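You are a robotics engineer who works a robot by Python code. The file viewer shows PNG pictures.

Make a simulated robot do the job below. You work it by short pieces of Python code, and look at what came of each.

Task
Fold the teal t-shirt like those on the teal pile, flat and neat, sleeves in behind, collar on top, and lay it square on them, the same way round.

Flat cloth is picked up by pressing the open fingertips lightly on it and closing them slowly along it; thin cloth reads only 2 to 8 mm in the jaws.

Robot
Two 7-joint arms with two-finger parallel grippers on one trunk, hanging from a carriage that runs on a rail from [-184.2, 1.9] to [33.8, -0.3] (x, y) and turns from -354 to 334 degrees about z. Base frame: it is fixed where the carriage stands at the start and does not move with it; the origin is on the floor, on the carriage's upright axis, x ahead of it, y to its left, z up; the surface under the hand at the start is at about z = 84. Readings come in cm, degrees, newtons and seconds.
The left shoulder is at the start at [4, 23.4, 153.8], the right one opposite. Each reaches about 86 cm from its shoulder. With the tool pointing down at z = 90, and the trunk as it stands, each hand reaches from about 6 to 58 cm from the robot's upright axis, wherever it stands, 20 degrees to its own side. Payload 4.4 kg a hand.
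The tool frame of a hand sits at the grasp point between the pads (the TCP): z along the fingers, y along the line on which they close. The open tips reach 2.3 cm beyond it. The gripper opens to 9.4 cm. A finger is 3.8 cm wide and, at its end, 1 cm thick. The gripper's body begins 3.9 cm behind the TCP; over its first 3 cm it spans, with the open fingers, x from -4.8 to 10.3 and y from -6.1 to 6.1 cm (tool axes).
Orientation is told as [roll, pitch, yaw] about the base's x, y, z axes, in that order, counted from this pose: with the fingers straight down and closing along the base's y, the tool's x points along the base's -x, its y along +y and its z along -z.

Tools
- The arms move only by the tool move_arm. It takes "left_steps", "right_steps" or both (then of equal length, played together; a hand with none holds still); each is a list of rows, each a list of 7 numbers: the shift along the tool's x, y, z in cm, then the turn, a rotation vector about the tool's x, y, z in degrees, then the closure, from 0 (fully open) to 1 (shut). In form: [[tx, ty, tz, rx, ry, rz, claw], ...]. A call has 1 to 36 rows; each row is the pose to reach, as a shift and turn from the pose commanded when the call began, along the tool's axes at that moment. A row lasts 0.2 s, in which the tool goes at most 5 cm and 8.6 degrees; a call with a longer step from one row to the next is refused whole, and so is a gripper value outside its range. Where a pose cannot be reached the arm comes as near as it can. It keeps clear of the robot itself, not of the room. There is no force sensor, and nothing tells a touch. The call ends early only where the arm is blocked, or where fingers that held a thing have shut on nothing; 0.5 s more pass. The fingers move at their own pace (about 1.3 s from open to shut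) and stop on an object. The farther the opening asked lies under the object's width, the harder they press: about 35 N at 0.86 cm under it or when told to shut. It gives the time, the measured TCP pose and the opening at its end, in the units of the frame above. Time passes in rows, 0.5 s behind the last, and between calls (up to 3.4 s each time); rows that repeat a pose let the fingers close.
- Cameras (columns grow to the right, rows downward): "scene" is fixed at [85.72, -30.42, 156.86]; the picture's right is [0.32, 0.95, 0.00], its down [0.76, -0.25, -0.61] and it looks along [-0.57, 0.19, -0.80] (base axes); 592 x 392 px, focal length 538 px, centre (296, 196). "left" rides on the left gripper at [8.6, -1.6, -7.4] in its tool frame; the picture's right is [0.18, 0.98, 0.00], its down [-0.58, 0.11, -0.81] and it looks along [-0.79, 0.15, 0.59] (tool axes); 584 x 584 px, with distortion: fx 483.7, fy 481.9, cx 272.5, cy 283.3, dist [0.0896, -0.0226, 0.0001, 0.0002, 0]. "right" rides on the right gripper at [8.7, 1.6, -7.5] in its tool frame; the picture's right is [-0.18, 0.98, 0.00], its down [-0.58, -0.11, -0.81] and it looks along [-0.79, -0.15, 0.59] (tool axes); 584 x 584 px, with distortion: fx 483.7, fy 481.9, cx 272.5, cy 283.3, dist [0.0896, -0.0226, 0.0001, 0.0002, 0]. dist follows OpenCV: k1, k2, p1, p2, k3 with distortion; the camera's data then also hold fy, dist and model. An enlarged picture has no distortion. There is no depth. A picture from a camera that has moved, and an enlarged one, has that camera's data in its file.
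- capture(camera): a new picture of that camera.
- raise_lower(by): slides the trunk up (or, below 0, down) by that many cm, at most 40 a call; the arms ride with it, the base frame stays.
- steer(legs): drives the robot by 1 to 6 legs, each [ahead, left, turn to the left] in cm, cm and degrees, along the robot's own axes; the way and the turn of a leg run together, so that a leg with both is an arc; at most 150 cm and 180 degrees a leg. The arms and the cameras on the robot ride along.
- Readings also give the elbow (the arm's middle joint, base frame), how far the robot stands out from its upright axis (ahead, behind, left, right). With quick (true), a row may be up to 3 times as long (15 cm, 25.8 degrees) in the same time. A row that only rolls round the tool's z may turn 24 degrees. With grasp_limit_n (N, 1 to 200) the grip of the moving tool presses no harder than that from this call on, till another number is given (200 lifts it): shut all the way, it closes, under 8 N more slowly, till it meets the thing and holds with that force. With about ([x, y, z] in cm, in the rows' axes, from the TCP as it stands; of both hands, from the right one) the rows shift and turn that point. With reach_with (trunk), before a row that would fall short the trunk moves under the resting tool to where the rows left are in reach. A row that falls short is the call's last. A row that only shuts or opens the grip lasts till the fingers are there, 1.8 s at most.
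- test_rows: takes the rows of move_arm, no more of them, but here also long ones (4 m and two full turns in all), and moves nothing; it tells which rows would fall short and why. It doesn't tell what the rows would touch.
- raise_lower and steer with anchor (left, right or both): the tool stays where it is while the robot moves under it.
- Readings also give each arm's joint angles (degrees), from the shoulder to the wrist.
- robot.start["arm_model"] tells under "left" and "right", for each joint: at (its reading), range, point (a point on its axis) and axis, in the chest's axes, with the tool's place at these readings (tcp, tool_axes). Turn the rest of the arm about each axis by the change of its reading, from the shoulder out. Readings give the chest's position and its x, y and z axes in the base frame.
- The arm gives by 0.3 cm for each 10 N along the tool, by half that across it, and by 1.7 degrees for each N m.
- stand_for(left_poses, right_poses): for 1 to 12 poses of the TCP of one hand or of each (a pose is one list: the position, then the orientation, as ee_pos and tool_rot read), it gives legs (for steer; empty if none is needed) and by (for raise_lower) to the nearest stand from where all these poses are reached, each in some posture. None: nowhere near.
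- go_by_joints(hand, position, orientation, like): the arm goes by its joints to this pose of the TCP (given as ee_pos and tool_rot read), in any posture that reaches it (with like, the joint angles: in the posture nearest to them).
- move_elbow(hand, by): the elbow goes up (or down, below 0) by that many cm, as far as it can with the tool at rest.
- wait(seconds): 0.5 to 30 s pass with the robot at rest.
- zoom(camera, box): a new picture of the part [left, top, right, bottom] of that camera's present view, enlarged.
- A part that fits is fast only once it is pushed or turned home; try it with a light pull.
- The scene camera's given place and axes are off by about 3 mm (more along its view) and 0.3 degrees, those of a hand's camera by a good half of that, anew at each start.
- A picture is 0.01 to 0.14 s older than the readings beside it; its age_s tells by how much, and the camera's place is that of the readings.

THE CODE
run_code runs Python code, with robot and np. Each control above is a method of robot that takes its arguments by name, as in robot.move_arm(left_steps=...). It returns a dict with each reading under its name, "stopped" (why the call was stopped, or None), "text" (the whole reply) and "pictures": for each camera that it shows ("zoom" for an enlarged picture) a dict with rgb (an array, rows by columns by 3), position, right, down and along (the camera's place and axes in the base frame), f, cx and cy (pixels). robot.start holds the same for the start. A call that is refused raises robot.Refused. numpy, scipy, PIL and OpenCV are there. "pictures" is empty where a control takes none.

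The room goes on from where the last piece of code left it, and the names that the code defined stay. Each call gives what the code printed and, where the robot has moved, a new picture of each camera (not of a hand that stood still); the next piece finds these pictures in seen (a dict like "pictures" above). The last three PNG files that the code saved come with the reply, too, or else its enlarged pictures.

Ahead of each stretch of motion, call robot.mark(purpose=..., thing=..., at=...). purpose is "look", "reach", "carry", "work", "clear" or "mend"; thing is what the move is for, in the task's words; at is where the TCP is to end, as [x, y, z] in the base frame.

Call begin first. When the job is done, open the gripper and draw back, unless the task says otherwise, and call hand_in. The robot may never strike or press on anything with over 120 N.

Request:
begin()

```text
The code runs in /workdir/runs/start0.
t: 0.0
left_ee_pos: [50.7, 0.66, 116.55]
left_tool_rot: [0.0, 0.0, 0.0]
left_gripper_width: 9.4
left_joint angles: [49.9, 11.7, -66.6, 84.6, 49.4, -97.1, 61.9]
left_elbow: [33.3, 28.2, 130.8]
right_ee_pos: [35.24, -33.81, 116.05]
right_tool_rot: [0.0, 0.1, 0.0]
right_gripper_width: 9.4
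right_joint angles: [-2.7, 29.0, -1.2, 122.5, 32.2, -115.0, 17.7]
right_elbow: [5.59, -41.5, 120.9]
trunk travel left (down, up): [-75.5, 1.5]
robot x, y, heading: [0.14, -0.05, 0.1]
stands out: [56.0, 9.0, 36.0, 49.0]
chest position: [0.0, 0.0, 153.83]
chest axes: [[1.0, 0.0, 0.0], [0.0, 1.0, 0.0], [0.0, 0.0, 1.0]]
at 0 s; pictures: scene, right, left
```

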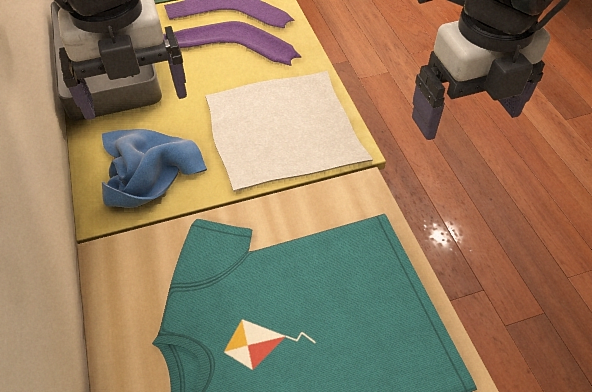

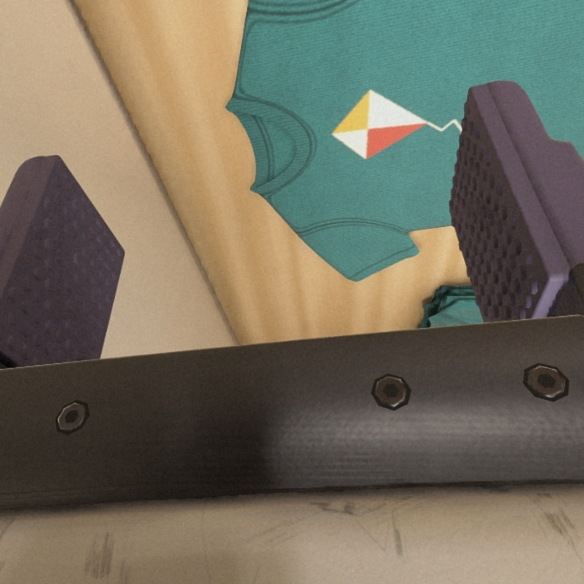

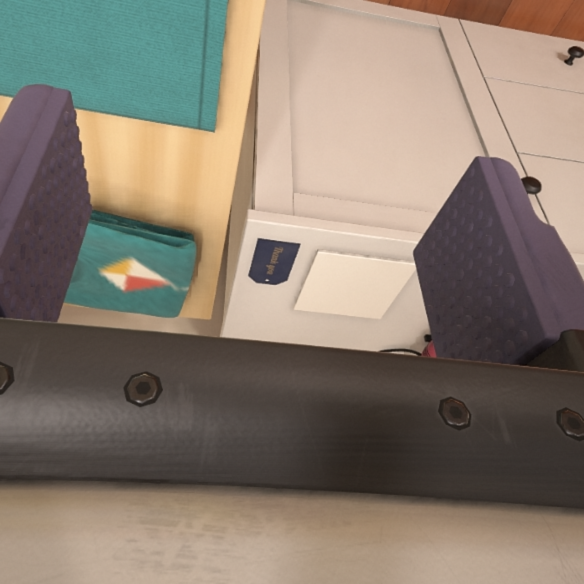

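```python
import numpy as np, cv2
from PIL import Image
print(robot.start.keys())
for k,v in robot.start['pictures'].items():
    print(k,{a:(b if a!='rgb' else b.shape) for a,b in v.items()})
print(robot.start['arm_model'])
print(robot.start['text'])
```

```text
dict_keys(['stopped', 'text', 't', 'left_ee_pos', 'left_tool_rot', 'left_gripper_width', 'left_joint angles', 'left_elbow', 'right_ee_pos', 'right_tool_rot', 'right_gripper_width', 'right_joint angles', 'right_elbow', 'trunk travel left (down, up)', 'robot x, y, heading', 'stands out', 'chest position', 'chest axes', 'pictures', 'arm_model'])
scene {'position': array([ 85.72, -30.42, 156.86]), 'right': array([0.3171, 0.9484, 0.    ]), 'down': array([ 0.755 , -0.2525, -0.6052]), 'along': array([-0.574 ,  0.1919, -0.7961]), 'f': 538.5, 'cx': 296.0, 'cy': 196.0, 'age_s': 0.044, 'rgb': (392, 592, 3)}
right {'position': array([ 26.62, -32.16, 123.4 ]), 'right': array([1.845e-01, 9.829e-01, 4.000e-04]), 'down': array([ 0.5831, -0.1098,  0.8049]), 'along': array([ 0.7911, -0.1483, -0.5933]), 'f': 483.7, 'cx': 272.5, 'cy': 283.3, 'fy': 481.9, 'dist': array([ 0.0896, -0.0226,  0.0001,  0.0002,  0.    ]), 'model': 'radial', 'age_s': 0.03, 'rgb': (584, 584, 3)}
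left {'position': array([ 42.08,  -0.96, 123.91]), 'right': array([-0.1831,  0.9831,  0.0011]), 'down': array([0.5825, 0.1076, 0.8057]), 'along': array([ 0.792 ,  0.1481, -0.5924]), 'f': 483.7, 'cx': 272.5, 'cy': 283.3, 'fy': 481.9, 'dist': array([ 0.0896, -0.0226,  0.0001,  0.0002,  0.    ]), 'model': 'radial', 'age_s': 0.049, 'rgb': (584, 584, 3)}
{'left': {'at': [49.85, 11.74, -66.57, 84.59, 49.44, -97.09, 61.87], 'range': [[-66.0, 170.0], [-23.0, 147.0], [-147.0, 147.0], [2.0, 144.0], [-164.0, 164.0], [-115.0, 115.0], [-172.0, 172.0]], 'point': [[4.0, 16.14, 0.0], [4.0, 23.44, 0.0], [12.41, 25.72, -7.09], [33.27, 28.25, -23.07], [40.36, 20.03, -23.8], [50.72, 0.66, -21.08], [50.71, 0.66, -26.58]], 'axis': [[0.0, -1.0, 0.0], [0.6448, 0.0, 0.7644], [-0.7484, -0.2035, 0.6313], [-0.5298, -0.3892, -0.7535], [-0.4678, 0.8752, -0.1232], [-0.8819, -0.4714, 0.0007], [0.0007, 0.0, 1.0]], 'slides': [False, False, False, False, False, False, False], 'tcp': [50.7, 0.66, -37.28], 'tool_axes': [[-1.0, 0.0001, 0.0007], [0.0001, 1.0, 0.0], [-0.0007, 0.0, -1.0]]}, 'right': {'at': [-2.7, 28.98, -1.16, 122.51, 32.2, -115.04, 17.67], 'range': [[-66.0, 170.0], [-23.0, 147.0], [-147.0, 147.0], [2.0, 144.0], [-164.0, 164.0], [-115.0, 115.0], [-172.0, 172.0]], 'point': [[4.0, -16.14, 0.0], [4.0, -23.43, 0.0], [3.54, -28.88, -9.82], [5.58, -41.53, -32.9], [16.15, -39.9, -30.91], [35.27, -33.81, -21.57], [35.26, -33.81, -27.07]], 'axis': [[0.0, -1.0, 0.0], [-0.9989, 0.0, 0.0471], [-0.0412, -0.4845, -0.8738], [0.0431, -0.8746, 0.483], [0.8639, 0.2754, 0.4217], [0.3039, -0.9527, -0.0002], [-0.0017, -0.0003, -1.0]], 'slides': [False, False, False, False, False, False, False], 'tcp': [35.24, -33.81, -37.77], 'tool_axes': [[-1.0, -0.0003, 0.0017], [-0.0003, 1.0, -0.0003], [-0.0017, -0.0003, -1.0]]}}
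t: 0.0
left_ee_pos: [50.7, 0.66, 116.55]
left_tool_rot: [0.0, 0.0, 0.0]
left_gripper_width: 9.4
left_joint angles: [49.9, 11.7, -66.6, 84.6, 49.4, -97.1, 61.9]
left_elbow: [33.3, 28.2, 130.8]
right_ee_pos: [35.24, -33.81, 116.05]
right_tool_rot: [0.0, 0.1, 0.0]
right_gripper_width: 9.4
right_joint angles: [-2.7, 29.0, -1.2, 122.5, 32.2, -115.0, 17.7]
right_elbow: [5.59, -41.5, 120.9]
trunk travel left (down, up): [-75.5, 1.5]
robot x, y, heading: [0.14, -0.05, 0.1]
stands out: [56.0, 9.0, 36.0, 49.0]
chest position: [0.0, 0.0, 153.83]
chest axes: [[1.0, 0.0, 0.0], [0.0, 1.0, 0.0], [0.0, 0.0, 1.0]]
at 0 s; pictures: none, as the robot has not moved
```

```python
def proj(c,P):
    P=np.asarray(P,float); d=P-np.asarray(c['position'])
    z=d@np.asarray(c['along']); x=d@np.asarray(c['right'])/z; y=d@np.asarray(c['down'])/z
    if c.get('dist') is not None:
        k1,k2,p1,p2,k3=c['dist']; r2=x*x+y*y
        r2c=np.minimum(r2,1.5)
        s=1+k1*r2c+k2*r2c*r2c
        x,y=x*s+2*p1*x*y+p2*(r2+2*x*x), y*s+p1*(r2+2*y*y)+2*p2*x*y
    u=c['f']*x+c['cx']; v=c.get('fy',c['f'])*y+c['cy']
    u=np.where(z>0,u,-1e4)
    return np.stack([u,v],-1)
def ray(c,u,v):
    x=(u-c['cx'])/c['f']; y=(v-c['cy'])/c.get('fy',c['f'])
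    if c.get('dist') is not None:
        K=np.array([[c['f'],0,c['cx']],[0,c['fy'],c['cy']],[0,0,1]])
        x,y=cv2.undistortPoints(np.array([[[u,v]]],float),K,np.asarray(c['dist']))[0,0]
    d=np.asarray(c['along'])+x*np.asarray(c['right'])+y*np.asarray(c['down'])
    return d/np.linalg.norm(d)
def hit(c,u,v,z=84):
    d=ray(c,u,v); p=np.asarray(c['position']); return p+d*(z-p[2])/d[2]
def tri(obs):
    A=np.zeros((3,3));b=np.zeros(3)
    for c,u,v in obs:
        d=ray(c,u,v);M=np.eye(3)-np.outer(d,d);A+=M;b+=M@np.asarray(c['position'])
    p=np.linalg.solve(A,b)
    return p,[np.round(proj(c,p)-[u,v],1) for c,u,v in obs]
def ortho(c,x0,x1,y0,y1,z=84,s=10,grid=10):
    # picture up = +x, right = -y
    xs=x1-(np.arange(int((x1-x0)*s))+.5)/s; ys=y1-(np.arange(int((y1-y0)*s))+.5)/s
    X,Y=np.meshgrid(xs,ys,indexing='ij')
    uv=proj(c,np.stack([X,Y,np.full_like(X,z)],-1)).astype(np.float32)
    im=cv2.remap(np.ascontiguousarray(c['rgb']),uv[...,0],uv[...,1],cv2.INTER_CUBIC)
    if grid:
        ov=im.copy()
        for x in np.arange(np.ceil(x0/grid)*grid,x1,grid):
            r=int((x1-x)*s); cv2.line(ov,(0,r),(im.shape[1],r),(255,255,255),1)
        for y in np.arange(np.ceil(y0/grid)*grid,y1,grid):
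            q=int((y1-y)*s); cv2.line(ov,(q,0),(q,im.shape[0]),(255,255,255),1)
        im=cv2.addWeighted(im,.7,ov,.3,0)
        for x in np.arange(np.ceil(x0/grid)*grid,x1,grid):
            cv2.putText(im,'%g'%x,(2,int((x1-x)*s)-2),0,.4,(255,255,0),1)
        for y in np.arange(np.ceil(y0/grid)*grid,y1,grid):
            cv2.putText(im,'%g'%y,(int((y1-y)*s)+2,12),0,.4,(255,255,0),1)
    return im
def save(im,n): Image.fromarray(im).save(n)
P0=robot.start['pictures']
for k in P0: save(ortho(P0[k],0,140,-70,40,s=7),'o_%s.png'%k)
```

```text
at 0 s; pictures: o_scene.png, o_right.png, o_left.png
```

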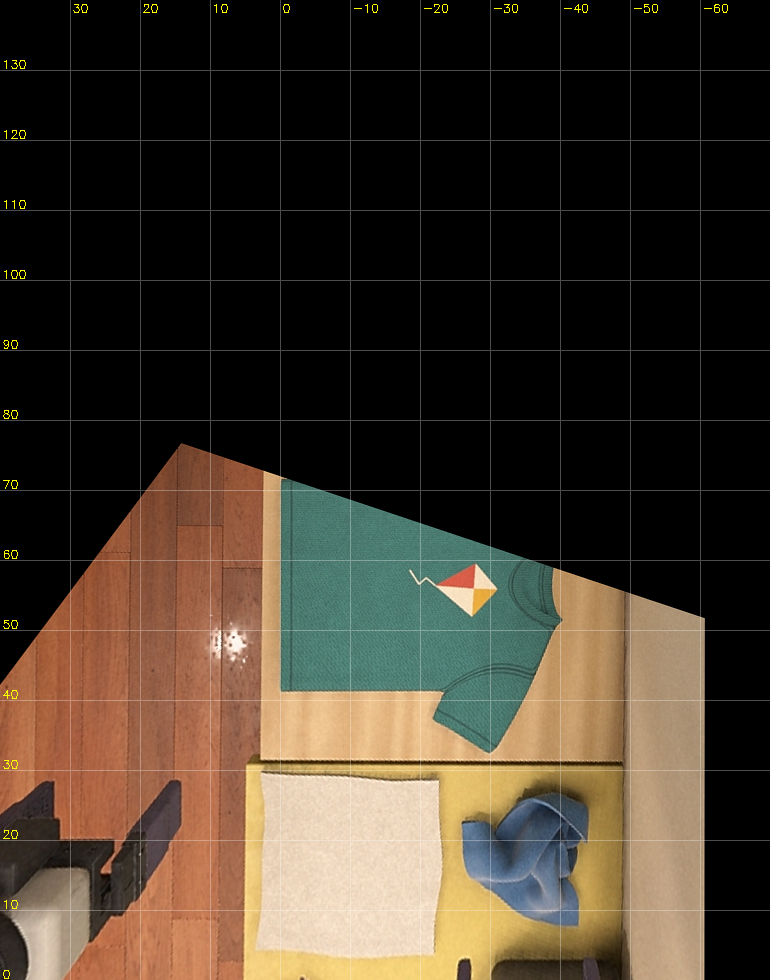

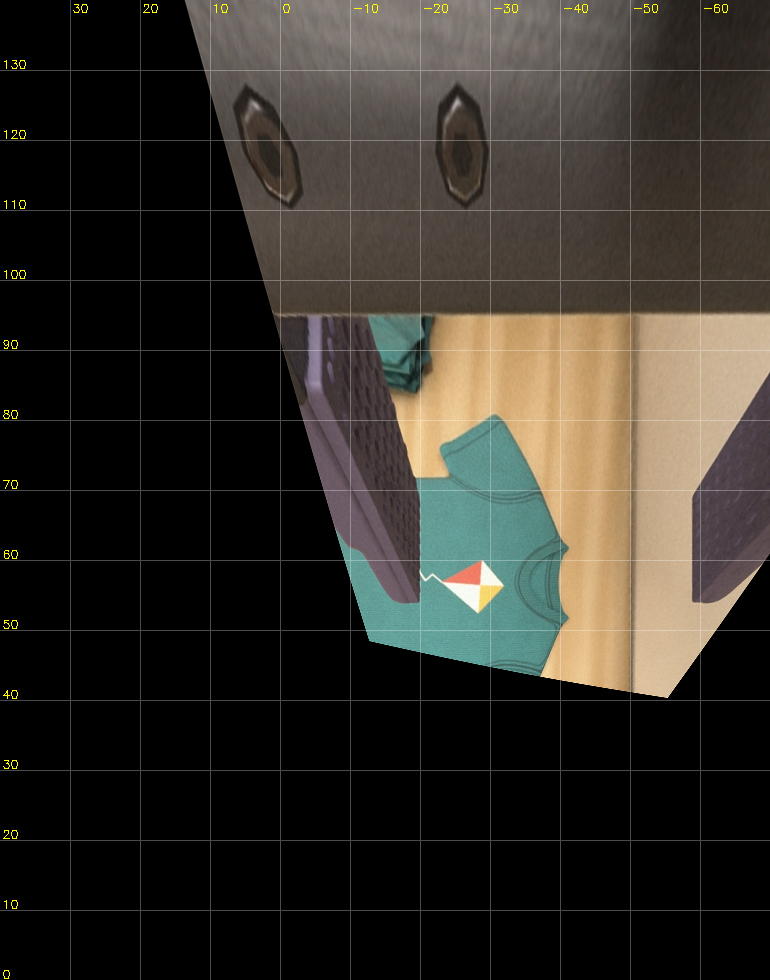

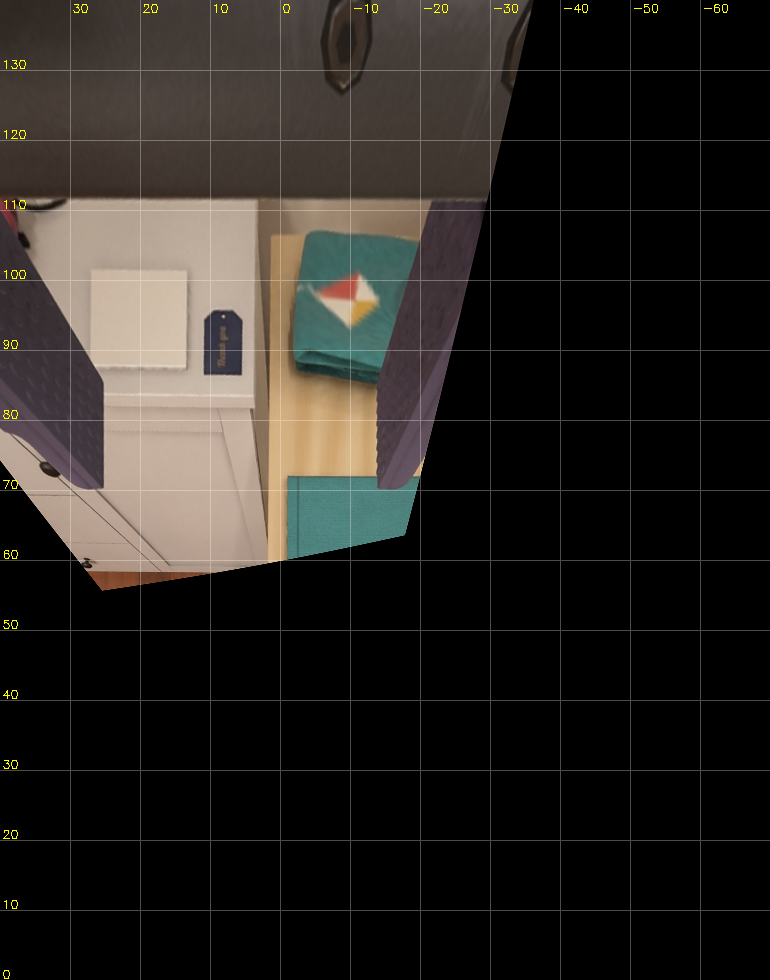

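```python
z1=robot.zoom(camera='left',box=[50,180,230,360])['pictures']['zoom']
z2=robot.zoom(camera='right',box=[390,240,500,350])['pictures']['zoom']
z3=robot.zoom(camera='scene',box=[130,190,340,392])['pictures']['zoom']
for z in (z1,z2,z3): print({a:(b if a!='rgb' else b.shape) for a,b in z.items()})
```

```text
{'position': array([ 42.08,  -0.96, 123.91]), 'right': array([-0.1831,  0.9831,  0.0011]), 'down': array([0.5825, 0.1076, 0.8057]), 'along': array([ 0.792 ,  0.1481, -0.5924]), 'f': 1569.4, 'cx': 715.5, 'cy': 334.9, 'age_s': 0.049, 'rgb': (584, 584, 3)}
{'position': array([ 26.62, -32.16, 123.4 ]), 'right': array([1.845e-01, 9.829e-01, 4.000e-04]), 'down': array([ 0.5831, -0.1098,  0.8049]), 'along': array([ 0.7911, -0.1483, -0.5933]), 'f': 2575.5, 'cx': -613.5, 'cy': 230.1, 'age_s': 0.03, 'rgb': (584, 584, 3)}
{'position': array([ 85.72, -30.42, 156.86]), 'right': array([0.3171, 0.9484, 0.    ]), 'down': array([ 0.755 , -0.2525, -0.6052]), 'along': array([-0.574 ,  0.1919, -0.7961]), 'f': 1045.0, 'cx': 414.4, 'cy': 11.6, 'age_s': 0.044, 'rgb': (392, 592, 3)}
at 0 s; pictures: 002_zoom.png, 003_zoom.png, 004_zoom.png
```

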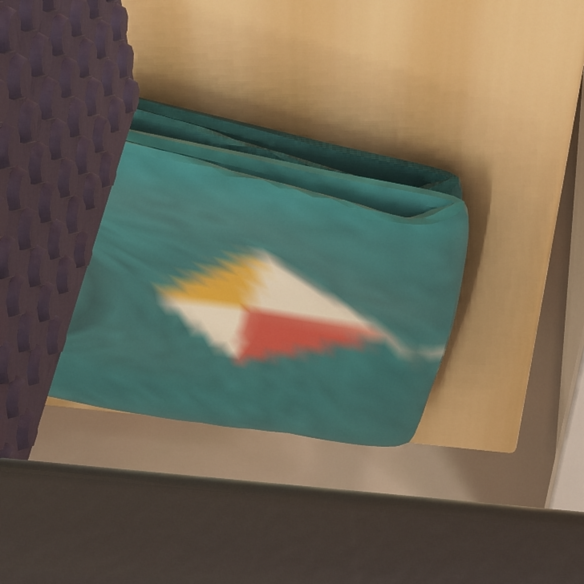

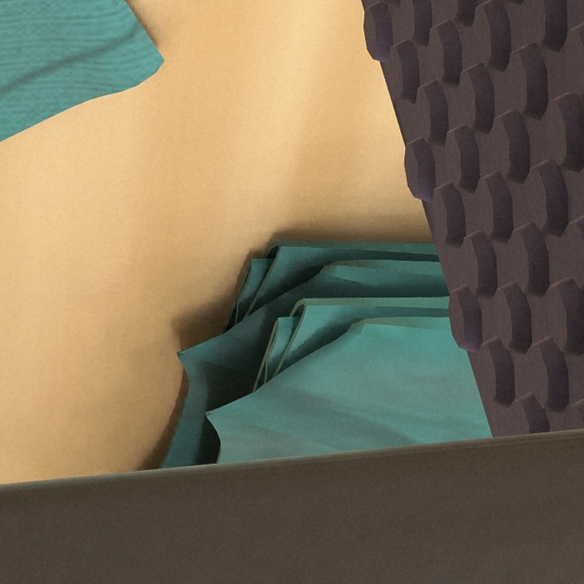

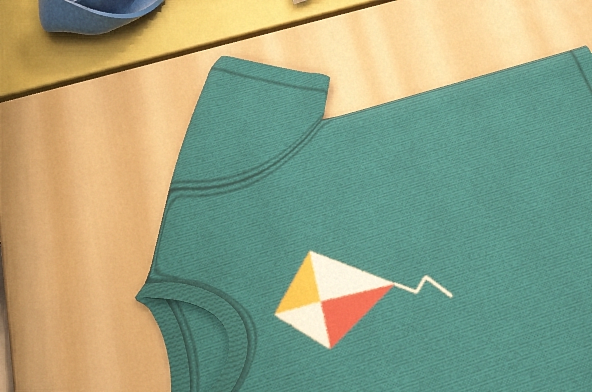

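```python
z4=robot.zoom(camera='right',box=[210,30,470,290])['pictures']['zoom']
z5=robot.zoom(camera='scene',box=[340,190,520,392])['pictures']['zoom']
z6=robot.zoom(camera='left',box=[60,0,280,220])['pictures']['zoom']
```

```text
at 0 s; pictures: 005_zoom.png, 006_zoom.png, 007_zoom.png
```

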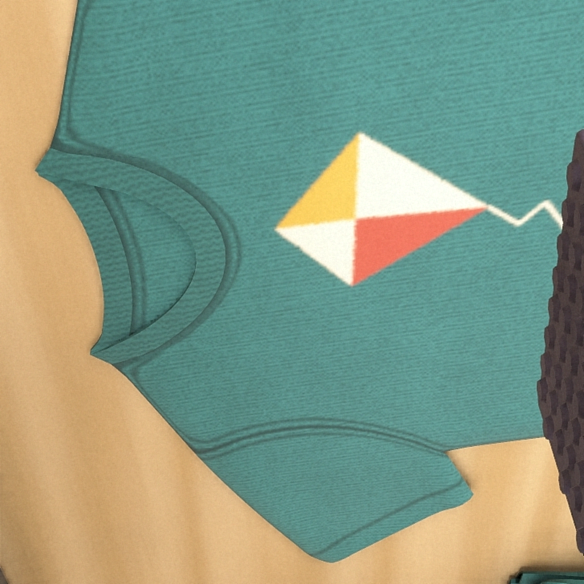

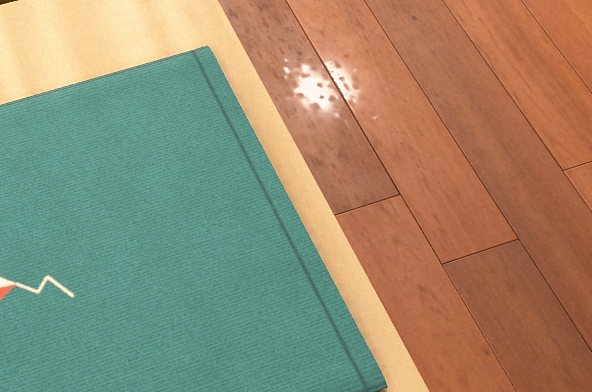

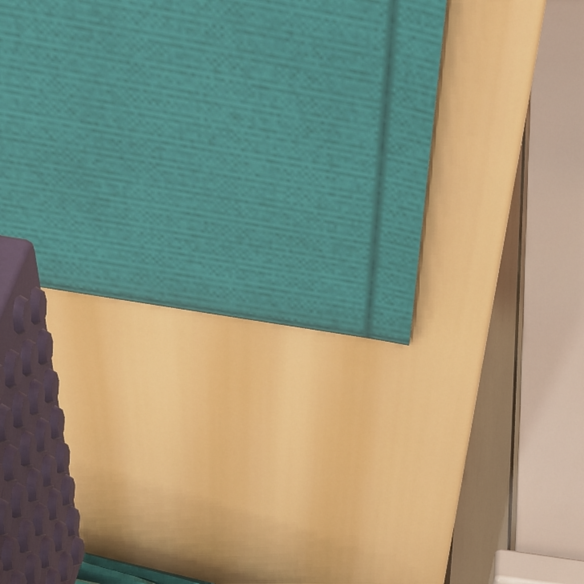

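```python
np.set_printoptions(precision=2,suppress=True)
for a,b in [((311,250),(360,131)),((275,315),(275,230)),((330,349),(352,287)),((394,284),(488,207)),((320,301),(357,219)),((135,297),(35,170))]:
    print(tri([(z3,*a),(z4,*b)]))
for z in (84,84.5):
  print('z',z)
  for n,c,p in [('hem near',z5,(208,46)),('hem far sc',z5,(387,385)),('hem far',z6,(410,344)),('armpit near',z3,(326,119)),('cuff low near',z3,(330,75)),('cuff up near',z3,(217,56)),('shoulder near',z3,(169,190)),('neck near',z3,(135,297)),
              ('neck near r',z4,(35,170)),('neck far',z4,(90,353)),('shoulder far',z4,(198,455)),('cuff up far',z4,(325,562)),('cuff low far',z4,(473,495)),('armpit far',z4,(447,450)),('back neck',z4,(102,270)),
              ('table edge',z5,(219,0)),('table edge',z5,(426,391)),('table edge l',z6,(546,0)),('table edge l',z6,(446,583)),('table corner',z1,(516,452))]:
    print(n,hit(c,*p,z))
```

```text
(array([ 52.15, -27.78,  84.36]), [array([-6.4,  2.5]), array([13.1, -2.3])])
(array([ 56.11, -31.48,  84.38]), [array([-6.4,  2.1]), array([11.1, -1.9])])
(array([ 59.75, -28.4 ,  84.41]), [array([-6.1,  2.3]), array([10.2, -1.5])])
(array([ 56.65, -22.7 ,  84.35]), [array([-5.7,  2.8]), array([11.5, -1.6])])
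(array([ 56.17, -28.11,  84.42]), [array([-5.5,  2.1]), array([10.1, -1.6])])
(array([ 51.49, -40.73,  84.31]), [array([-6.4,  0.9]), array([10.9, -2.1])])
z 84
hem near [41.35 -0.09 84.  ]
hem far sc [71.49 -0.18 84.  ]
hem far [72.02 -1.01 84.  ]
armpit near [ 41.3  -23.14  84.  ]
cuff low near [ 37.27 -21.67  84.  ]
cuff up near [ 32.36 -30.24  84.  ]
shoulder near [ 43.63 -36.41  84.  ]
neck near [ 51.42 -40.32  84.  ]
neck near r [ 51.7  -41.26  84.  ]
neck far [ 61.78 -41.26  84.  ]
shoulder far [ 69.9  -37.23  84.  ]
cuff up far [ 80.75 -31.09  84.  ]
cuff low far [ 75.98 -22.68  84.  ]
armpit far [ 71.94 -24.23  84.  ]
back neck [ 57.1  -39.65  84.  ]
table edge [37.09  2.88 84.  ]
table edge [72.7   2.16 84.  ]
table edge l [59.47  1.8  84.  ]
table edge l [84.2   1.67 84.  ]
table corner [106.45   1.38  84.  ]
z 84.5
hem near [41.65 -0.3  84.5 ]
hem far sc [71.59 -0.38 84.5 ]
hem far [71.65 -1.01 84.5 ]
armpit near [ 41.61 -23.19  84.5 ]
cuff low near [ 37.6  -21.73  84.5 ]
cuff up near [ 32.73 -30.24  84.5 ]
shoulder near [ 43.92 -36.37  84.5 ]
neck near [ 51.66 -40.25  84.5 ]
neck near r [ 51.39 -41.14  84.5 ]
neck far [ 61.33 -41.15  84.5 ]
shoulder far [ 69.35 -37.16  84.5 ]
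cuff up far [ 80.06 -31.11  84.5 ]
cuff low far [ 75.36 -22.8   84.5 ]
armpit far [ 71.37 -24.33  84.5 ]
back neck [ 56.71 -39.56  84.5 ]
table edge [37.43  2.65 84.5 ]
table edge [72.79  1.93 84.5 ]
table edge l [59.25  1.77 84.5 ]
table edge l [83.68  1.63 84.5 ]
table corner [105.64   1.35  84.5 ]
at 0 s; pictures: none, as the robot has not moved
```

```python
from scipy.spatial.transform import Rotation as Rot
from scipy.optimize import least_squares
AM=robot.start['arm_model']
R0=np.diag([-1.,1,-1])
def Rof(rpy): return Rot.from_euler('xyz',rpy,degrees=True).as_matrix()@R0
def rpyof(R): return Rot.from_matrix(R@R0.T).as_euler('xyz',degrees=True)
def fk(h,q,base=(0,0,0,153.83)):
    m=AM[h];R=np.eye(3);t=np.zeros(3);pts=[]
    for i in range(7):
        p=np.array(m['point'][i]);a=np.array(m['axis'][i]);a=a/np.linalg.norm(a)
        pts.append(R@p+t)
        Ri=Rot.from_rotvec(a*np.radians(q[i]-m['at'][i])).as_matrix()
        t=t+R@(p-Ri@p);R=R@Ri
    tcp=R@np.array(m['tcp'])+t;Rt=R@np.array(m['tool_axes']).T
    B=Rot.from_euler('z',base[2],degrees=True).as_matrix();o=np.array([base[0],base[1],base[3]])
    return B@tcp+o,B@Rt,np.array(pts)@B.T+o
for h in AM:
    p,R,pts=fk(h,AM[h]['at']);print(h,p,rpyof(R),pts[3],np.linalg.norm(pts[3]-pts[1]),np.linalg.norm(pts[5]-pts[3]))
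za=robot.zoom(camera='scene',box=[390,0,580,150])['pictures']['zoom']
zb=robot.zoom(camera='scene',box=[20,0,230,140])['pictures']['zoom']
```

```text
left [ 50.7    0.66 116.55] [-0.    0.04 -0.01] [ 33.27  28.25 130.76] 37.57783788351852 32.70582058288708
right [ 35.24 -33.81 116.06] [-0.02  0.1   0.02] [  5.58 -41.53 120.93] 37.58345912765349 32.70265126866629
at 0 s; pictures: 008_zoom.png, 009_zoom.png
```

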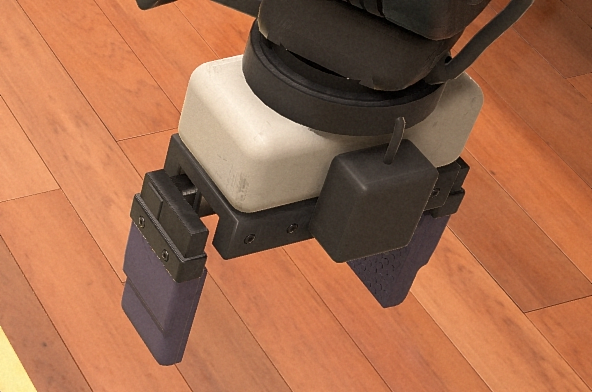

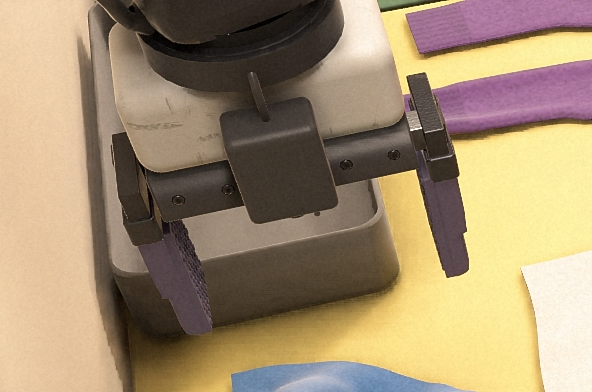

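```python
import os,shutil
print(os.cpu_count(),[shutil.which(x) for x in ('gcc','cc','clang')])
# pile, from the two hand cameras
for z in (84.2,86,87,88):
    print('z',z)
    for n,c,p in [('kite top',z1,(155,293)),('kite tail',z1,(388,336)),('kite near',z1,(264,250)),('kite far',z1,(240,363)),('top near fold corner',z1,(466,200)),('top far fold corner',z1,(408,444)),('far edge',z1,(50,398)),('near edge',z1,(130,143)),
      ('bottom near',z1,(140,99)),('bottom near2',z1,(458,175)),('top collar pt',z2,(206,413)),('low collar pt',z2,(178,353)),('top shoulder',z2,(352,323)),('top side',z2,(450,318)),('low hem',z2,(275,241)),('low side',z2,(436,243))]:
        print('  ',n,hit(c,*p,z)[:2])
```

```text
2 [None, None, None]
z 84.2
   kite top [ 96.5  -14.27]
   kite tail [97.79 -4.78]
   kite near [92.83 -9.73]
   kite far [100.99 -11.11]
   top near fold corner [88.34 -2.01]
   top far fold corner [106.34  -3.7 ]
   far edge [105.35 -19.7 ]
   near edge [ 87.41 -14.28]
   bottom near [ 85.   -13.67]
   bottom near2 [86.97 -2.38]
   top collar pt [ 91.8 -20.7]
   low collar pt [ 88.49 -21.67]
   top shoulder [ 87.86 -17.14]
   top side [ 88.1  -14.57]
   low hem [ 83.6  -19.51]
   low side [ 84.46 -15.41]
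z 86
   kite top [ 94.03 -13.67]
   kite tail [95.26 -4.61]
   kite near [90.53 -9.33]
   kite far [ 98.32 -10.65]
   top near fold corner [86.25 -1.96]
   top far fold corner [103.43  -3.58]
   far edge [102.49 -18.85]
   near edge [ 85.35 -13.67]
   bottom near [ 83.05 -13.1 ]
   bottom near2 [84.94 -2.32]
   top collar pt [ 88.8  -21.23]
   low collar pt [ 85.65 -22.15]
   top shoulder [ 85.05 -17.83]
   top side [ 85.28 -15.38]
   low hem [ 80.98 -20.09]
   low side [ 81.8  -16.18]
z 87
   kite top [ 92.66 -13.33]
   kite tail [93.86 -4.51]
   kite near [89.25 -9.11]
   kite far [ 96.84 -10.4 ]
   top near fold corner [85.08 -1.93]
   top far fold corner [101.81  -3.51]
   far edge [100.89 -18.38]
   near edge [ 84.21 -13.34]
   bottom near [ 81.97 -12.78]
   bottom near2 [83.81 -2.28]
   top collar pt [ 87.14 -21.52]
   low collar pt [ 84.07 -22.41]
   top shoulder [ 83.49 -18.21]
   top side [ 83.71 -15.83]
   low hem [ 79.53 -20.41]
   low side [ 80.33 -16.61]
z 88
   kite top [ 91.29 -13.  ]
   kite tail [92.46 -4.42]
   kite near [87.97 -8.89]
   kite far [ 95.35 -10.14]
   top near fold corner [83.92 -1.91]
   top far fold corner [100.19  -3.44]
   far edge [ 99.3 -17.9]
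   near edge [ 83.07 -13.  ]
   bottom near [ 80.89 -12.46]
   bottom near2 [82.68 -2.25]
   top collar pt [ 85.48 -21.81]
   low collar pt [ 82.49 -22.68]
   top shoulder [ 81.92 -18.59]
   top side [ 82.14 -16.28]
   low hem [ 78.07 -20.74]
   low side [ 78.85 -17.04]
at 0 s; pictures: none, as the robot has not moved
```

```python
L=[[47.5,-3,86.4,0,0,-90],[62,-3,102,0,0,-90],[65.5,-3,86.4,0,0,-90],[51,-3,102,0,0,-90]]
Rr=[[47.5,-37,86.4,0,0,-90],[62,-37,102,0,0,-90],[65.5,-37,86.4,0,0,-90],[51,-37,102,0,0,-90]]
print(robot.stand_for(left_poses=L,right_poses=Rr)['text'])
L=[[64,-20,86.4,0,0,180],[64,-20,112,0,0,180],[101,-23,112,0,0,180],[101,-3,91,0,0,180]]
Rr=[[49,-20,86.4,0,0,0],[49,-20,112,0,0,0],[86,-23,112,0,0,0],[86,-3,91,0,0,0]]
print(robot.stand_for(left_poses=L,right_poses=Rr)['text'])
print(robot.test_rows(right_steps=[[-5,0,0,0,0,0,0],[-10,5,10,0,0,60,0]]))
```

```text
legs: [[16.0, -0.16, 0.0]]
by: -30.0
legs: None
by: None
{'stopped': None, 'text': 'every row is in reach', 'every row is in reach': '', 'pictures': {}}
at 0 s; pictures: scene
```

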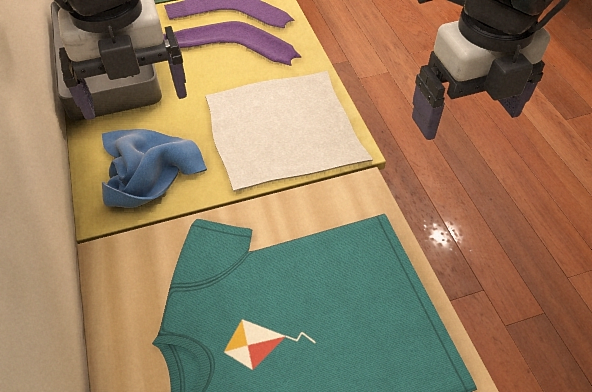

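```python
def ik_all(h,p,R,base,n=25,seed=0,q0=None):
    rng=np.random.default_rng(seed);lim=np.array(AM[h]['range']);out=[]
    def res(q):
        a,b,_=fk(h,q,base)
        return np.r_[a-p,20*Rot.from_matrix(b@R.T).as_rotvec()]
    for i in range(n):
        s=rng.uniform(lim[:,0],lim[:,1]) if (q0 is None or i) else np.clip(q0,lim[:,0]+.1,lim[:,1]-.1)
        r=least_squares(res,s,bounds=(lim[:,0],lim[:,1]),max_nfev=60)
        if r.cost<1e-3: out.append(r.x)
    return out
for ly in (180,0):
  for x in (99.5,):
    L=[[x-1,-22.7,109.5,0,0,ly-6],[x+1,-3.5,90,0,0,ly-6]]
    Rr=[[x-15,-21.3,109.5,0,0,-6],[x-13,-2,90,0,0,-6]]
    print(ly,x,robot.stand_for(left_poses=L,right_poses=Rr)['text'])
    print(' L',robot.stand_for(left_poses=L)['text'],' R',robot.stand_for(right_poses=Rr)['text'])
base=(33.8,-0.3,-28,124)
for h,p,yaw in [('left',[98.5,-22.7,109.5],174),('left',[100.5,-3.5,90],174),('right',[84.5,-21.3,109.5],-6),('right',[86.5,-2,90],-6),('left',[63.5,-21,86.5],180),('right',[49.5,-21,86.5],0)]:
    print(h,p)
    for q in ik_all(h,np.array(p),Rof([0,0,yaw]),base,n=8): print('   ',q.round(0),fk(h,q,base)[2][3])
```

```text
180 99.5 legs: [[33.45, -0.34, 0.0], [0.0, 0.0, -30.0]]
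by: -40.0
 L legs: [[31.0, -0.32, 0.0], [0.0, 0.0, -60.0]]
by: -20.0  R legs: [[33.45, -0.34, 0.0], [0.0, 0.0, 15.0]]
by: -20.0
0 99.5 legs: [[33.45, -0.34, 0.0], [0.0, 0.0, -30.0]]
by: -40.0
 L legs: [[31.0, -0.32, 0.0], [0.0, 0.0, -60.0]]
by: -20.0  R legs: [[33.45, -0.34, 0.0], [0.0, 0.0, 15.0]]
by: -20.0
left [98.5, -22.7, 109.5]
left [100.5, -3.5, 90]
    [ 101.   26. -147.   75.  -59.   45.   53.] [ 85.61  15.84 127.97]
right [84.5, -21.3, 109.5]
    [ 117.   -3. -129.   79.  130.  -62.   39.] [ 58.29 -35.2  139.46]
    [ 111.    2. -118.   79.  -63.   69. -136.] [ 58.48 -38.33 135.83]
right [86.5, -2, 90]
    [  74.  -22. -102.   50.   82.  -76.   53.] [ 62.64 -22.85 114.29]
    [  76.  -23. -106.   50.  -93.   74. -127.] [ 62.89 -22.68 115.3 ]
    [  75.  -23. -104.   50.  -95.   75. -127.] [ 62.79 -22.79 114.88]
left [63.5, -21, 86.5]
    [ 106.  -16. -146.  106.  -87.   29.  140.] [ 73.64  -8.34 131.1 ]
right [49.5, -21, 86.5]
    [  50.   37.  -98.  138. -135.   93. -106.] [ 38.45 -51.78 103.27]
at 0 s; pictures: scene
```

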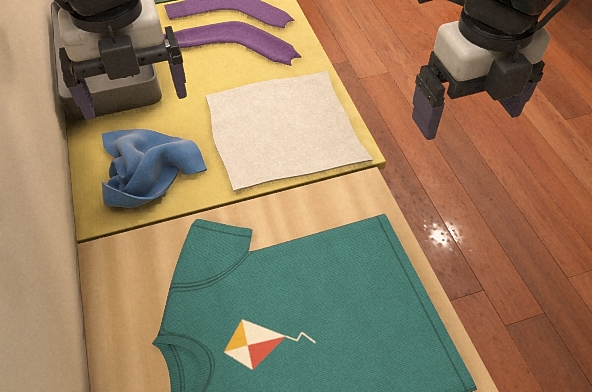

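```python
def rodr(a,t):
    K=np.array([[0,-a[2],a[1]],[a[2],0,-a[0]],[-a[1],a[0],0]]);return np.eye(3)+np.sin(t)*K+(1-np.cos(t))*K@K
MM={h:dict(P=np.array(AM[h]['point']),A=np.array(AM[h]['axis'])/np.linalg.norm(AM[h]['axis'],axis=1)[:,None],at=np.array(AM[h]['at']),lim=np.array(AM[h]['range']),tcp=np.array(AM[h]['tcp']),T=np.array(AM[h]['tool_axes']).T) for h in AM}
def fkj(h,q,base):
    m=MM[h];R=rodr([0,0,1],np.radians(base[2]));t=np.array([base[0],base[1],base[3]],float);P=[];A=[]
    for i in range(7):
        p=m['P'][i];a=m['A'][i];P.append(R@p+t);A.append(R@a)
        Ri=rodr(a,np.radians(q[i]-m['at'][i]));t=t+R@(p-Ri@p);R=R@Ri
    tcp=R@m['tcp']+t;P=np.array(P);A=np.array(A)
    J=np.r_[np.cross(A,tcp-P).T,20*A.T]
    return tcp,R@m['T'],P,J
def rv(R):
    return cv2.Rodrigues(np.ascontiguousarray(R))[0].ravel()
def ik(h,p,R,base,q,it=40,clip=True):
    q=np.array(q,float);lim=MM[h]['lim']
    for k in range(it):
        a,b,P,J=fkj(h,q,base);e=np.r_[p-a,20*rv(R@b.T)]
        if np.linalg.norm(e)<.02: break
        w=np.ones(7)
        for _ in range(3):
            Jw=J*w;d=np.degrees(Jw.T@np.linalg.solve(Jw@Jw.T+.5*np.eye(6),e))
            bad=clip&(((q<=lim[:,0])&(d<0))|((q>=lim[:,1])&(d>0)))
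            if not bad.any():break
            w[bad]=0
        d*=min(1,15/np.abs(d).max());q=q+d
        if clip:q=np.clip(q,lim[:,0],lim[:,1])
    return q,np.linalg.norm(e),P
def margin(h,q): l=MM[h]['lim'];return np.minimum(q-l[:,0],l[:,1]-q)
def sweep(h,p,R,base,q0=None,step=6,n=45):
    q0=MM[h]['at'] if q0 is None else q0
    q,e,P=ik(h,np.array(p,float),R,base,q0,it=120,clip=False)
    if e>.1: return []
    out=[]
    for sg in (1,-1):
        qq=q.copy();prev=None;o=[]
        for i in range(n):
            J=fkj(h,qq,base)[3];v=np.linalg.svd(J)[2][-1]
            if prev is None: v=v*sg*np.sign(v[2])
            elif v@prev<0:v=-v
            prev=v
            qq,e,P=ik(h,np.array(p,float),R,base,qq+v*step,clip=False)
            if e<.1 and margin(h,qq).min()>0:o.append((qq.copy(),P[3].copy()))
        out=o[::-1]+out if sg==-1 else o
    return out
for hd in (-20,-28,-35):
  for zc in (134,124,116):
    base=(33.6,-0.35,hd,zc);print(base)
    for h,p,yaw in [('left',[98.5,-22.7,109.5],174),('left',[98.5,-22.7,109.5],-6),('left',[100.5,-3.5,90],-6),('right',[84.5,-21.3,109.5],-6),('right',[86.5,-2,90],-6)]:
        o=sweep(h,p,Rof([0,0,yaw]),base,n=25,step=8)
        if o:
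            b=max(o,key=lambda a:margin(h,a[0]).min());print('  ',h,p,yaw,len(o),b[0].round(0),b[1].round(0))
        else: print('  ',h,p,yaw,'none')
```

```text
(33.6, -0.35, -20, 134)
   left [98.5, -22.7, 109.5] 174 29 [  83.   -3.  -90.   33.   86.  -84. -129.] [ 78.   3. 129.]
   left [98.5, -22.7, 109.5] -6 29 [ 83.  -3. -91.  33.  87. -84.  51.] [ 78.   3. 129.]
   left [100.5, -3.5, 90] -6 38 [ 65.  20. -88.  50.  76. -69.  46.] [ 80.  18. 118.]
   right [84.5, -21.3, 109.5] -6 21 [  90.   16. -104.   85.   91.  -76.   55.] [ 61. -43. 133.]
   right [86.5, -2, 90] -6 19 [ 59. -16. -90.  45.  63. -75.  50.] [ 62. -22. 116.]
(33.6, -0.35, -20, 124)
   left [98.5, -22.7, 109.5] 174 29 [  92.   -2.  -92.   37.   93.  -90. -127.] [ 79.   4. 125.]
   left [98.5, -22.7, 109.5] -6 30 [ 91.  -2. -88.  37.  89. -92.  53.] [ 79.   4. 125.]
   left [100.5, -3.5, 90] -6 35 [  80.   26. -102.   64.   89.  -71.   54.] [ 82.  21. 117.]
   right [84.5, -21.3, 109.5] -6 18 [ 104.   16. -108.   87.  105.  -77.   53.] [ 61. -43. 132.]
   right [86.5, -2, 90] -6 22 [ 69. -11. -89.  60.  69. -84.  58.] [ 64. -26. 111.]
(33.6, -0.35, -20, 116)
   left [98.5, -22.7, 109.5] 174 26 [ 100.   -4.  -95.   32.  100.  -95. -130.] [ 78.   2. 122.]
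   left [98.5, -22.7, 109.5] -6 27 [101.  -4. -98.  32. 103. -95.  50.] [ 78.   2. 122.]
   left [100.5, -3.5, 90] -6 26 [  89.   28. -105.   70.   94.  -75.   56.] [ 83.  23. 114.]
   right [84.5, -21.3, 109.5] -6 16 [ 114.   15. -109.   85.  114.  -80.   50.] [ 59. -42. 130.]
   right [86.5, -2, 90] -6 23 [ 77.  -9. -89.  67.  77. -88.  62.] [ 66. -27. 108.]
(33.6, -0.35, -28, 134)
   left [98.5, -22.7, 109.5] 174 33 [  87.   13. -100.   53.   94.  -80. -118.] [ 83.   6. 131.]
   left [98.5, -22.7, 109.5] -6 33 [  89.   12. -104.   53.   98.  -78.   61.] [ 83.   6. 132.]
   left [100.5, -3.5, 90] -6 41 [ 67.  33. -97.  62.  82. -64.  54.] [ 83.  20. 121.]
   right [84.5, -21.3, 109.5] -6 22 [ 83.   6. -94.  76.  84. -84.  49.] [ 59. -41. 129.]
   right [86.5, -2, 90] -6 none
(33.6, -0.35, -28, 124)
   left [98.5, -22.7, 109.5] 174 20 [ 101.   12. -112.   55.  111.  -80. -119.] [ 83.   6. 130.]
   left [98.5, -22.7, 109.5] -6 20 [ 101.   12. -112.   55.  110.  -81.   61.] [ 83.   6. 130.]
   left [100.5, -3.5, 90] -6 38 [  78.   39. -100.   75.   85.  -71.   59.] [ 85.  23. 117.]
   right [84.5, -21.3, 109.5] -6 19 [ 97.   6. -97.  78.  98. -85.  49.] [ 59. -41. 128.]
   right [86.5, -2, 90] -6 6 [ 67. -22. -89.  49.  68. -84.  50.] [ 61. -22. 111.]
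(33.6, -0.35, -28, 116)
   left [98.5, -22.7, 109.5] 174 18 [ 109.   11. -115.   52.  118.  -86. -122.] [ 82.   5. 127.]
   left [98.5, -22.7, 109.5] -6 18 [ 109.   10. -116.   52.  119.  -85.   58.] [ 82.   5. 127.]
   left [100.5, -3.5, 90] -6 25 [  91.   41. -108.   80.   94.  -73.   61.] [ 85.  24. 116.]
   right [84.5, -21.3, 109.5] -6 17 [ 109.    5. -103.   76.  112.  -84.   46.] [ 58. -40. 128.]
   right [86.5, -2, 90] -6 10 [ 76. -20. -88.  57.  76. -88.  55.] [ 63. -24. 108.]
(33.6, -0.35, -35, 134)
   left [98.5, -22.7, 109.5] 174 28 [  90.   25. -105.   64.   96.  -77. -112.] [ 87.   7. 133.]
   left [98.5, -22.7, 109.5] -6 29 [  91.   24. -108.   64.   99.  -75.   68.] [ 87.   7. 134.]
   left [100.5, -3.5, 90] -6 41 [ 65.  44. -95.  71.  80. -63.  59.] [ 85.  21. 121.]
   right [84.5, -21.3, 109.5] -6 24 [ 82.  -4. -92.  68.  83. -85.  43.] [ 57. -38. 129.]
   right [86.5, -2, 90] -6 none
(33.6, -0.35, -35, 124)
   left [98.5, -22.7, 109.5] 174 19 [ 102.   25. -111.   66.  107.  -80. -113.] [ 86.   7. 130.]
   left [98.5, -22.7, 109.5] -6 19 [ 102.   25. -110.   66.  106.  -81.   67.] [ 86.   7. 130.]
   left [100.5, -3.5, 90] -6 35 [  79.   50. -103.   82.   86.  -68.   63.] [ 87.  24. 118.]
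   right [84.5, -21.3, 109.5] -6 20 [ 93.  -3. -91.  70.  93. -90.  44.] [ 57. -39. 126.]
   right [86.5, -2, 90] -6 none
(33.6, -0.35, -35, 116)
   left [98.5, -22.7, 109.5] 174 16 [ 110.   23. -114.   63.  114.  -85. -116.] [ 85.   7. 127.]
   left [98.5, -22.7, 109.5] -6 17 [ 110.   23. -114.   63.  114.  -85.   64.] [ 85.   7. 127.]
   left [100.5, -3.5, 90] -6 24 [  90.   52. -105.   88.   90.  -74.   64.] [ 87.  25. 115.]
   right [84.5, -21.3, 109.5] -6 18 [102.  -4. -92.  67. 103. -92.  42.] [ 56. -38. 124.]
   right [86.5, -2, 90] -6 none
at 0 s; pictures: none, as the robot has not moved
```

```python
from scipy.spatial.transform import Slerp
def Rtilt(yaw,tx=0,ty=0):
    # tool with given yaw, then wrist leaned toward +x by tx and toward +y by ty (deg)
    return rodr([0,1,0],np.radians(tx))@rodr([1,0,0],np.radians(-ty))@Rof([0,0,yaw])
def track(h,way,base,q,n=8,show=True):
    out=[]
    p0,Ra,_,_=fkj(h,q,base)
    for p,R in way:
        p=np.array(p,float);sl=Slerp([0,1],Rot.from_matrix([Ra,R]));ey=[];es=0
        for t in np.linspace(0,1,n+1)[1:]:
            q,e,P=ik(h,p0+(p-p0)*t,sl(t).as_matrix(),base,q);ey.append(P[3][1]);es=max(es,e)
        if show: print('  ',h,p,'q',q.round(0),'elb',P[3].round(0),'min y %.1f err %.2f'%(min(ey),es))
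        p0,Ra=p,R
    return q
def ops(y):
    return [([47.9,y,96],Rtilt(-90)),([47.9,y,86.4],Rtilt(-90)),([59,y,101],Rtilt(-90,-15)),([46,y,87],Rtilt(-90,-30)),([45,y,96],Rtilt(-90,-20)),([63,y,86.4],Rtilt(-90)),([52,y,101],Rtilt(-90,15)),([66,y,87],Rtilt(-90,30))]
print(Rtilt(-90,-30)[:,2])
for base in [(0.14,-.05,0.1,153.8),(0.14,-.05,0.1,140),(16,-.2,0,140),(20,-.2,-20,145),(25,-.2,-30,150),(33,-.3,-45,150)]:
    print(base)
    track('right',ops(-37.4),base,MM['right']['at'])
    track('left',ops(-2.7),base,MM['left']['at'])
```

```text
min y -32.1 err 10.28
   left [47.9 -2.7 96. ] q [ 55.  10. -86.  79.  56. -81. -19.] elb [ 35.  27. 119.] min y 26.6 err 0.00
   left [47.9 -2.7 86.4] q [ 49.   4. -89.  62.  53. -70. -26.] elb [ 32.  23. 115.] min y 23.2 err 0.02
   left [ 59.   -2.7 101. ] q [ 63.   6. -85.  68.  50. -75. -25.] elb [ 38.  24. 123.] min y 23.5 err 0.00
   left [46.  -2.7 87. ] q [ 46.   9. -98.  80.  16. -69.   2.] elb [ 31.  27. 114.] min y 25.1 err 0.00
   left [45.  -2.7 96. ] q [ 53.  13. -93.  94.  33. -81.  -3.] elb [ 34.  29. 117.] min y 27.0 err 0.00
   left [63.  -2.7 86.4] q [ 56. -18. -85.   5.  70. -59. -63.] elb [ 34.  13. 120.] min y 12.4 err 4.86
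   left [ 52.   -2.7 101. ] q [ 66. -23. -90.   2.  88. -92. -65.] elb [ 35.   6. 126.] min y 5.9 err 5.74
   left [66.  -2.7 87. ] q [  64.  -16. -143.    6.  152.  -84.  -69.] elb [ 37.  14. 125.] min y 6.9 err 13.64
(16, -0.2, 0, 140)
   right [ 47.9 -37.4  96. ] q [  -8.    5.   20.  118.    8. -112.   73.] elb [ 18. -28. 103.] min y -40.5 err 0.00
   right [ 47.9 -37.4  86.4] q [ -9.   4.  19. 103.   7. -95.  72.] elb [ 17. -27. 103.] min y -27.9 err 0.00
   right [ 59.  -37.4 101. ] q [   5.    6.   19.  113.    9. -105.   74.] elb [ 26. -28. 103.] min y -28.3 err 0.00
   right [ 46.  -37.4  87. ] q [-22.  -2.  26. 111.  21. -63.  62.] elb [  9. -23. 104.] min y -27.7 err 0.00
   right [ 45.  -37.4  96. ] q [-20.   1.  26. 126.  17. -90.  70.] elb [ 10. -25. 104.] min y -25.4 err 0.00
   right [ 63.  -37.4  86.4] q [ 13.   7.  14.  77.   3. -92.  75.] elb [ 32. -29. 105.] min y -28.8 err 0.00
   right [ 52.  -37.4 101. ] q [   6.   43.  -14.  111.   51. -115.  116.] elb [ 26. -49. 112.] min y -48.6 err 0.02
   right [ 66.  -37.4  87. ] q [  39.   22.  -33.   39.   39. -101.   91.] elb [ 44. -36. 114.] min y -47.6 err 0.00
   left [47.9 -2.7 96. ] q [ 49.  15. -94. 106.  48. -88.   4.] elb [ 48.  30. 115.] min y 28.8 err 0.00
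   left [47.9 -2.7 86.4] q [ 43.  13. -98.  92.  42. -77.  -1.] elb [ 45.  28. 112.] min y 28.4 err 0.00
   left [ 59.   -2.7 101. ] q [ 58.  15. -92. 101.  42. -87.  -1.] elb [ 51.  30. 120.] min y 28.6 err 0.00
   left [46.  -2.7 87. ] q [  41.   12. -109.  100.    6.  -85.   19.] elb [ 44.  28. 111.] min y 27.9 err 0.00
   left [45.  -2.7 96. ] q [  46.   14. -102.  114.   22.  -95.   15.] elb [ 46.  29. 114.] min y 28.2 err 0.00
   left [63.  -2.7 86.4] q [ 50.   5. -92.  64.  55. -69. -24.] elb [ 49.  24. 116.] min y 23.6 err 0.00
   left [ 52.   -2.7 101. ] q [ 54.  14. -86.  99.  70. -92.  -6.] elb [ 50.  29. 118.] min y 24.8 err 0.00
   left [66.  -2.7 87. ] q [ 54. -19. -83.   4.  81. -85. -67.] elb [ 49.  12. 119.] min y 12.1 err 1.38
(20, -0.2, -20, 145)
   right [ 47.9 -37.4  96. ] q [  -1.    1.    2.  104.    1. -104.   68.] elb [ 18. -25. 108.] min y -39.2 err 0.00
   right [ 47.9 -37.4  86.4] q [ -1.   1.   2.  88.   1. -87.  68.] elb [ 18. -25. 108.] min y -25.3 err 0.00
   right [ 59.  -37.4 101. ] q [ 10.  -2.   1.  99.   3. -96.  69.] elb [ 25. -26. 109.] min y -25.7 err 0.00
   right [ 46.  -37.4  87. ] q [-14.   1.   7.  97.  19. -57.  57.] elb [ 10. -23. 108.] min y -25.2 err 0.00
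   right [ 45.  -37.4  96. ] q [-13.   2.   7. 114.  12. -83.  65.] elb [ 10. -23. 108.] min y -23.1 err 0.00
   right [ 63.  -37.4  86.4] q [ 24.  -3.  -1.  55.  -2. -79.  72.] elb [ 33. -28. 112.] min y -28.0 err 0.00
   right [ 52.  -37.4 101. ] q [  16.  -21.   22.   97.  -37. -114.   43.] elb [ 32. -16. 112.] min y -27.7 err 0.02
   right [ 66.  -37.4  87. ] q [ 51.  -7.  29.   6. -37. -84.  77.] elb [ 44. -29. 121.] min y -28.8 err 4.14
   left [47.9 -2.7 96. ] q [ 39.  30. -94. 115.  37. -84.  20.] elb [ 57.  28. 118.] min y 17.2 err 0.00
   left [47.9 -2.7 86.4] q [ 34.  26. -97.  98.  32. -71.  16.] elb [ 54.  27. 116.] min y 26.6 err 0.00
   left [ 59.   -2.7 101. ] q [ 48.  33. -92. 115.  33. -87.  16.] elb [ 61.  29. 123.] min y 27.0 err 0.00
   left [46.  -2.7 87. ] q [  30.   21. -107.  100.   -1.  -89.   34.] elb [ 52.  24. 113.] min y 24.2 err 0.00
   left [45.  -2.7 96. ] q [  34.   25. -101.  118.   12.  -97.   30.] elb [ 54.  26. 116.] min y 24.6 err 0.00
   left [63.  -2.7 86.4] q [ 43.  26. -92.  81.  48. -63.  -4.] elb [ 59.  25. 119.] min y 25.1 err 0.00
   left [ 52.   -2.7 101. ] q [ 46.  33. -89. 113.  62. -81.  10.] elb [ 60.  29. 122.] min y 26.0 err 0.00
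   left [66.  -2.7 87. ] q [ 45.  18. -84.  54.  85. -76. -39.] elb [ 59.  20. 119.] min y 20.0 err 0.00
(25, -0.2, -30, 150)
   right [ 47.9 -37.4  96. ] q [ -2.  -0.  -4.  97.  -0. -95.  64.] elb [ 18. -23. 112.] min y -37.0 err 0.00
   right [ 47.9 -37.4  86.4] q [  0.  -0.  -4.  77.  -0. -78.  64.] elb [ 20. -24. 113.] min y -23.8 err 0.00
   right [ 59.  -37.4 101. ] q [  8.  -5.  -5.  93.   2. -88.  65.] elb [ 25. -24. 113.] min y -23.7 err 0.00
   right [ 46.  -37.4  87. ] q [-12.   3.   0.  86.  22. -50.  50.] elb [ 12. -22. 113.] min y -23.1 err 0.00
   right [ 45.  -37.4  96. ] q [-13.   2.   0. 106.  12. -75.  59.] elb [ 11. -21. 113.] min y -21.5 err 0.00
   right [ 63.  -37.4  86.4] q [ 26.  -7.  -6.  40.  -4. -67.  70.] elb [ 36. -28. 118.] min y -27.8 err 0.02
   right [ 52.  -37.4 101. ] q [  10.   -3.   -8.   91.   -7. -115.   66.] elb [ 26. -25. 114.] min y -27.0 err 0.01
   right [ 66.  -37.4  87. ] q [ 46. -11.  -7.   7. -10. -81.  79.] elb [ 42. -29. 123.] min y -29.6 err 6.37
   left [47.9 -2.7 96. ] q [ 31.  32. -98. 113.  27. -79.  32.] elb [ 63.  25. 121.] min y 10.5 err 0.00
   left [47.9 -2.7 86.4] q [ 26.  27. -99.  94.  24. -66.  28.] elb [ 60.  23. 119.] min y 23.0 err 0.02
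   left [ 59.   -2.7 101. ] q [ 39.  38. -96. 117.  23. -86.  29.] elb [ 68.  26. 125.] min y 23.5 err 0.00
   left [46.  -2.7 87. ] q [  22.   19. -107.   92.   -6.  -89.   45.] elb [ 56.  20. 116.] min y 20.0 err 0.00
   left [45.  -2.7 96. ] q [  26.   25. -103.  113.    4.  -96.   40.] elb [ 59.  22. 118.] min y 20.4 err 0.00
   left [63.  -2.7 86.4] q [ 36.  31. -96.  83.  41. -56.  10.] elb [ 66.  23. 123.] min y 22.9 err 0.00
   left [ 52.   -2.7 101. ] q [ 39.  39. -94. 116.  52. -72.  21.] elb [ 68.  27. 126.] min y 23.7 err 0.00
   left [66.  -2.7 87. ] q [ 38.  28. -88.  63.  87. -63. -32.] elb [ 66.  20. 123.] min y 20.2 err 0.00
(33, -0.3, -45, 150)
   right [ 47.9 -37.4  96. ] q [ -3.   0. -13.  98.  -1. -95.  58.] elb [ 20. -20. 112.] min y -31.9 err 0.00
   right [ 47.9 -37.4  86.4] q [ -1.  -0. -13.  79.  -1. -78.  58.] elb [ 22. -21. 113.] min y -20.7 err 0.00
   right [ 59.  -37.4 101. ] q [  5.  -7. -13.  95.   2. -89.  59.] elb [ 27. -20. 113.] min y -20.6 err 0.00
   right [ 46.  -37.4  87. ] q [-12.   4.  -6.  87.  26. -52.  41.] elb [ 14. -18. 113.] min y -19.8 err 0.00
   right [ 45.  -37.4  96. ] q [-13.   4.  -7. 106.  15. -77.  52.] elb [ 14. -18. 113.] min y -18.0 err 0.00
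   right [ 63.  -37.4  86.4] q [ 21. -11. -15.  46.  -5. -69.  65.] elb [ 36. -25. 117.] min y -25.2 err 0.01
   right [ 52.  -37.4 101. ] q [   7.   -4.  -17.   93.  -10. -114.   60.] elb [ 27. -22. 113.] min y -24.3 err 0.00
   right [ 66.  -37.4  87. ] q [ 35. -18. -16.  24. -15. -88.  74.] elb [ 47. -29. 126.] min y -28.9 err 4.81
   left [47.9 -2.7 96. ] q [  22.   32. -101.  119.   16.  -84.   53.] elb [ 73.  17. 119.] min y -0.5 err 0.00
   left [47.9 -2.7 86.4] q [  19.   28. -102.   99.   14.  -69.   51.] elb [ 70.  16. 117.] min y 16.3 err 0.02
   left [ 59.   -2.7 101. ] q [  30.   41. -100.  127.   14.  -94.   50.] elb [ 79.  19. 124.] min y 16.7 err 0.00
   left [46.  -2.7 87. ] q [  15.   16. -109.   91.   -5.  -98.   62.] elb [ 64.  13. 114.] min y 12.6 err 0.00
   left [45.  -2.7 96. ] q [  17.   22. -106.  113.    1. -105.   59.] elb [ 67.  14. 115.] min y 12.9 err 0.02
   left [63.  -2.7 86.4] q [  29.   40. -100.   97.   27.  -57.   38.] elb [ 78.  18. 123.] min y 15.0 err 0.00
   left [ 52.   -2.7 101. ] q [ 30.  43. -99. 127.  35. -71.  46.] elb [ 79.  19. 124.] min y 18.8 err 0.00
   left [66.  -2.7 87. ] q [ 35.  43. -99.  85.  84. -43. -10.] elb [ 80.  18. 125.] min y 18.3 err 0.00
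at 0 s; pictures: none, as the robot has not moved
```

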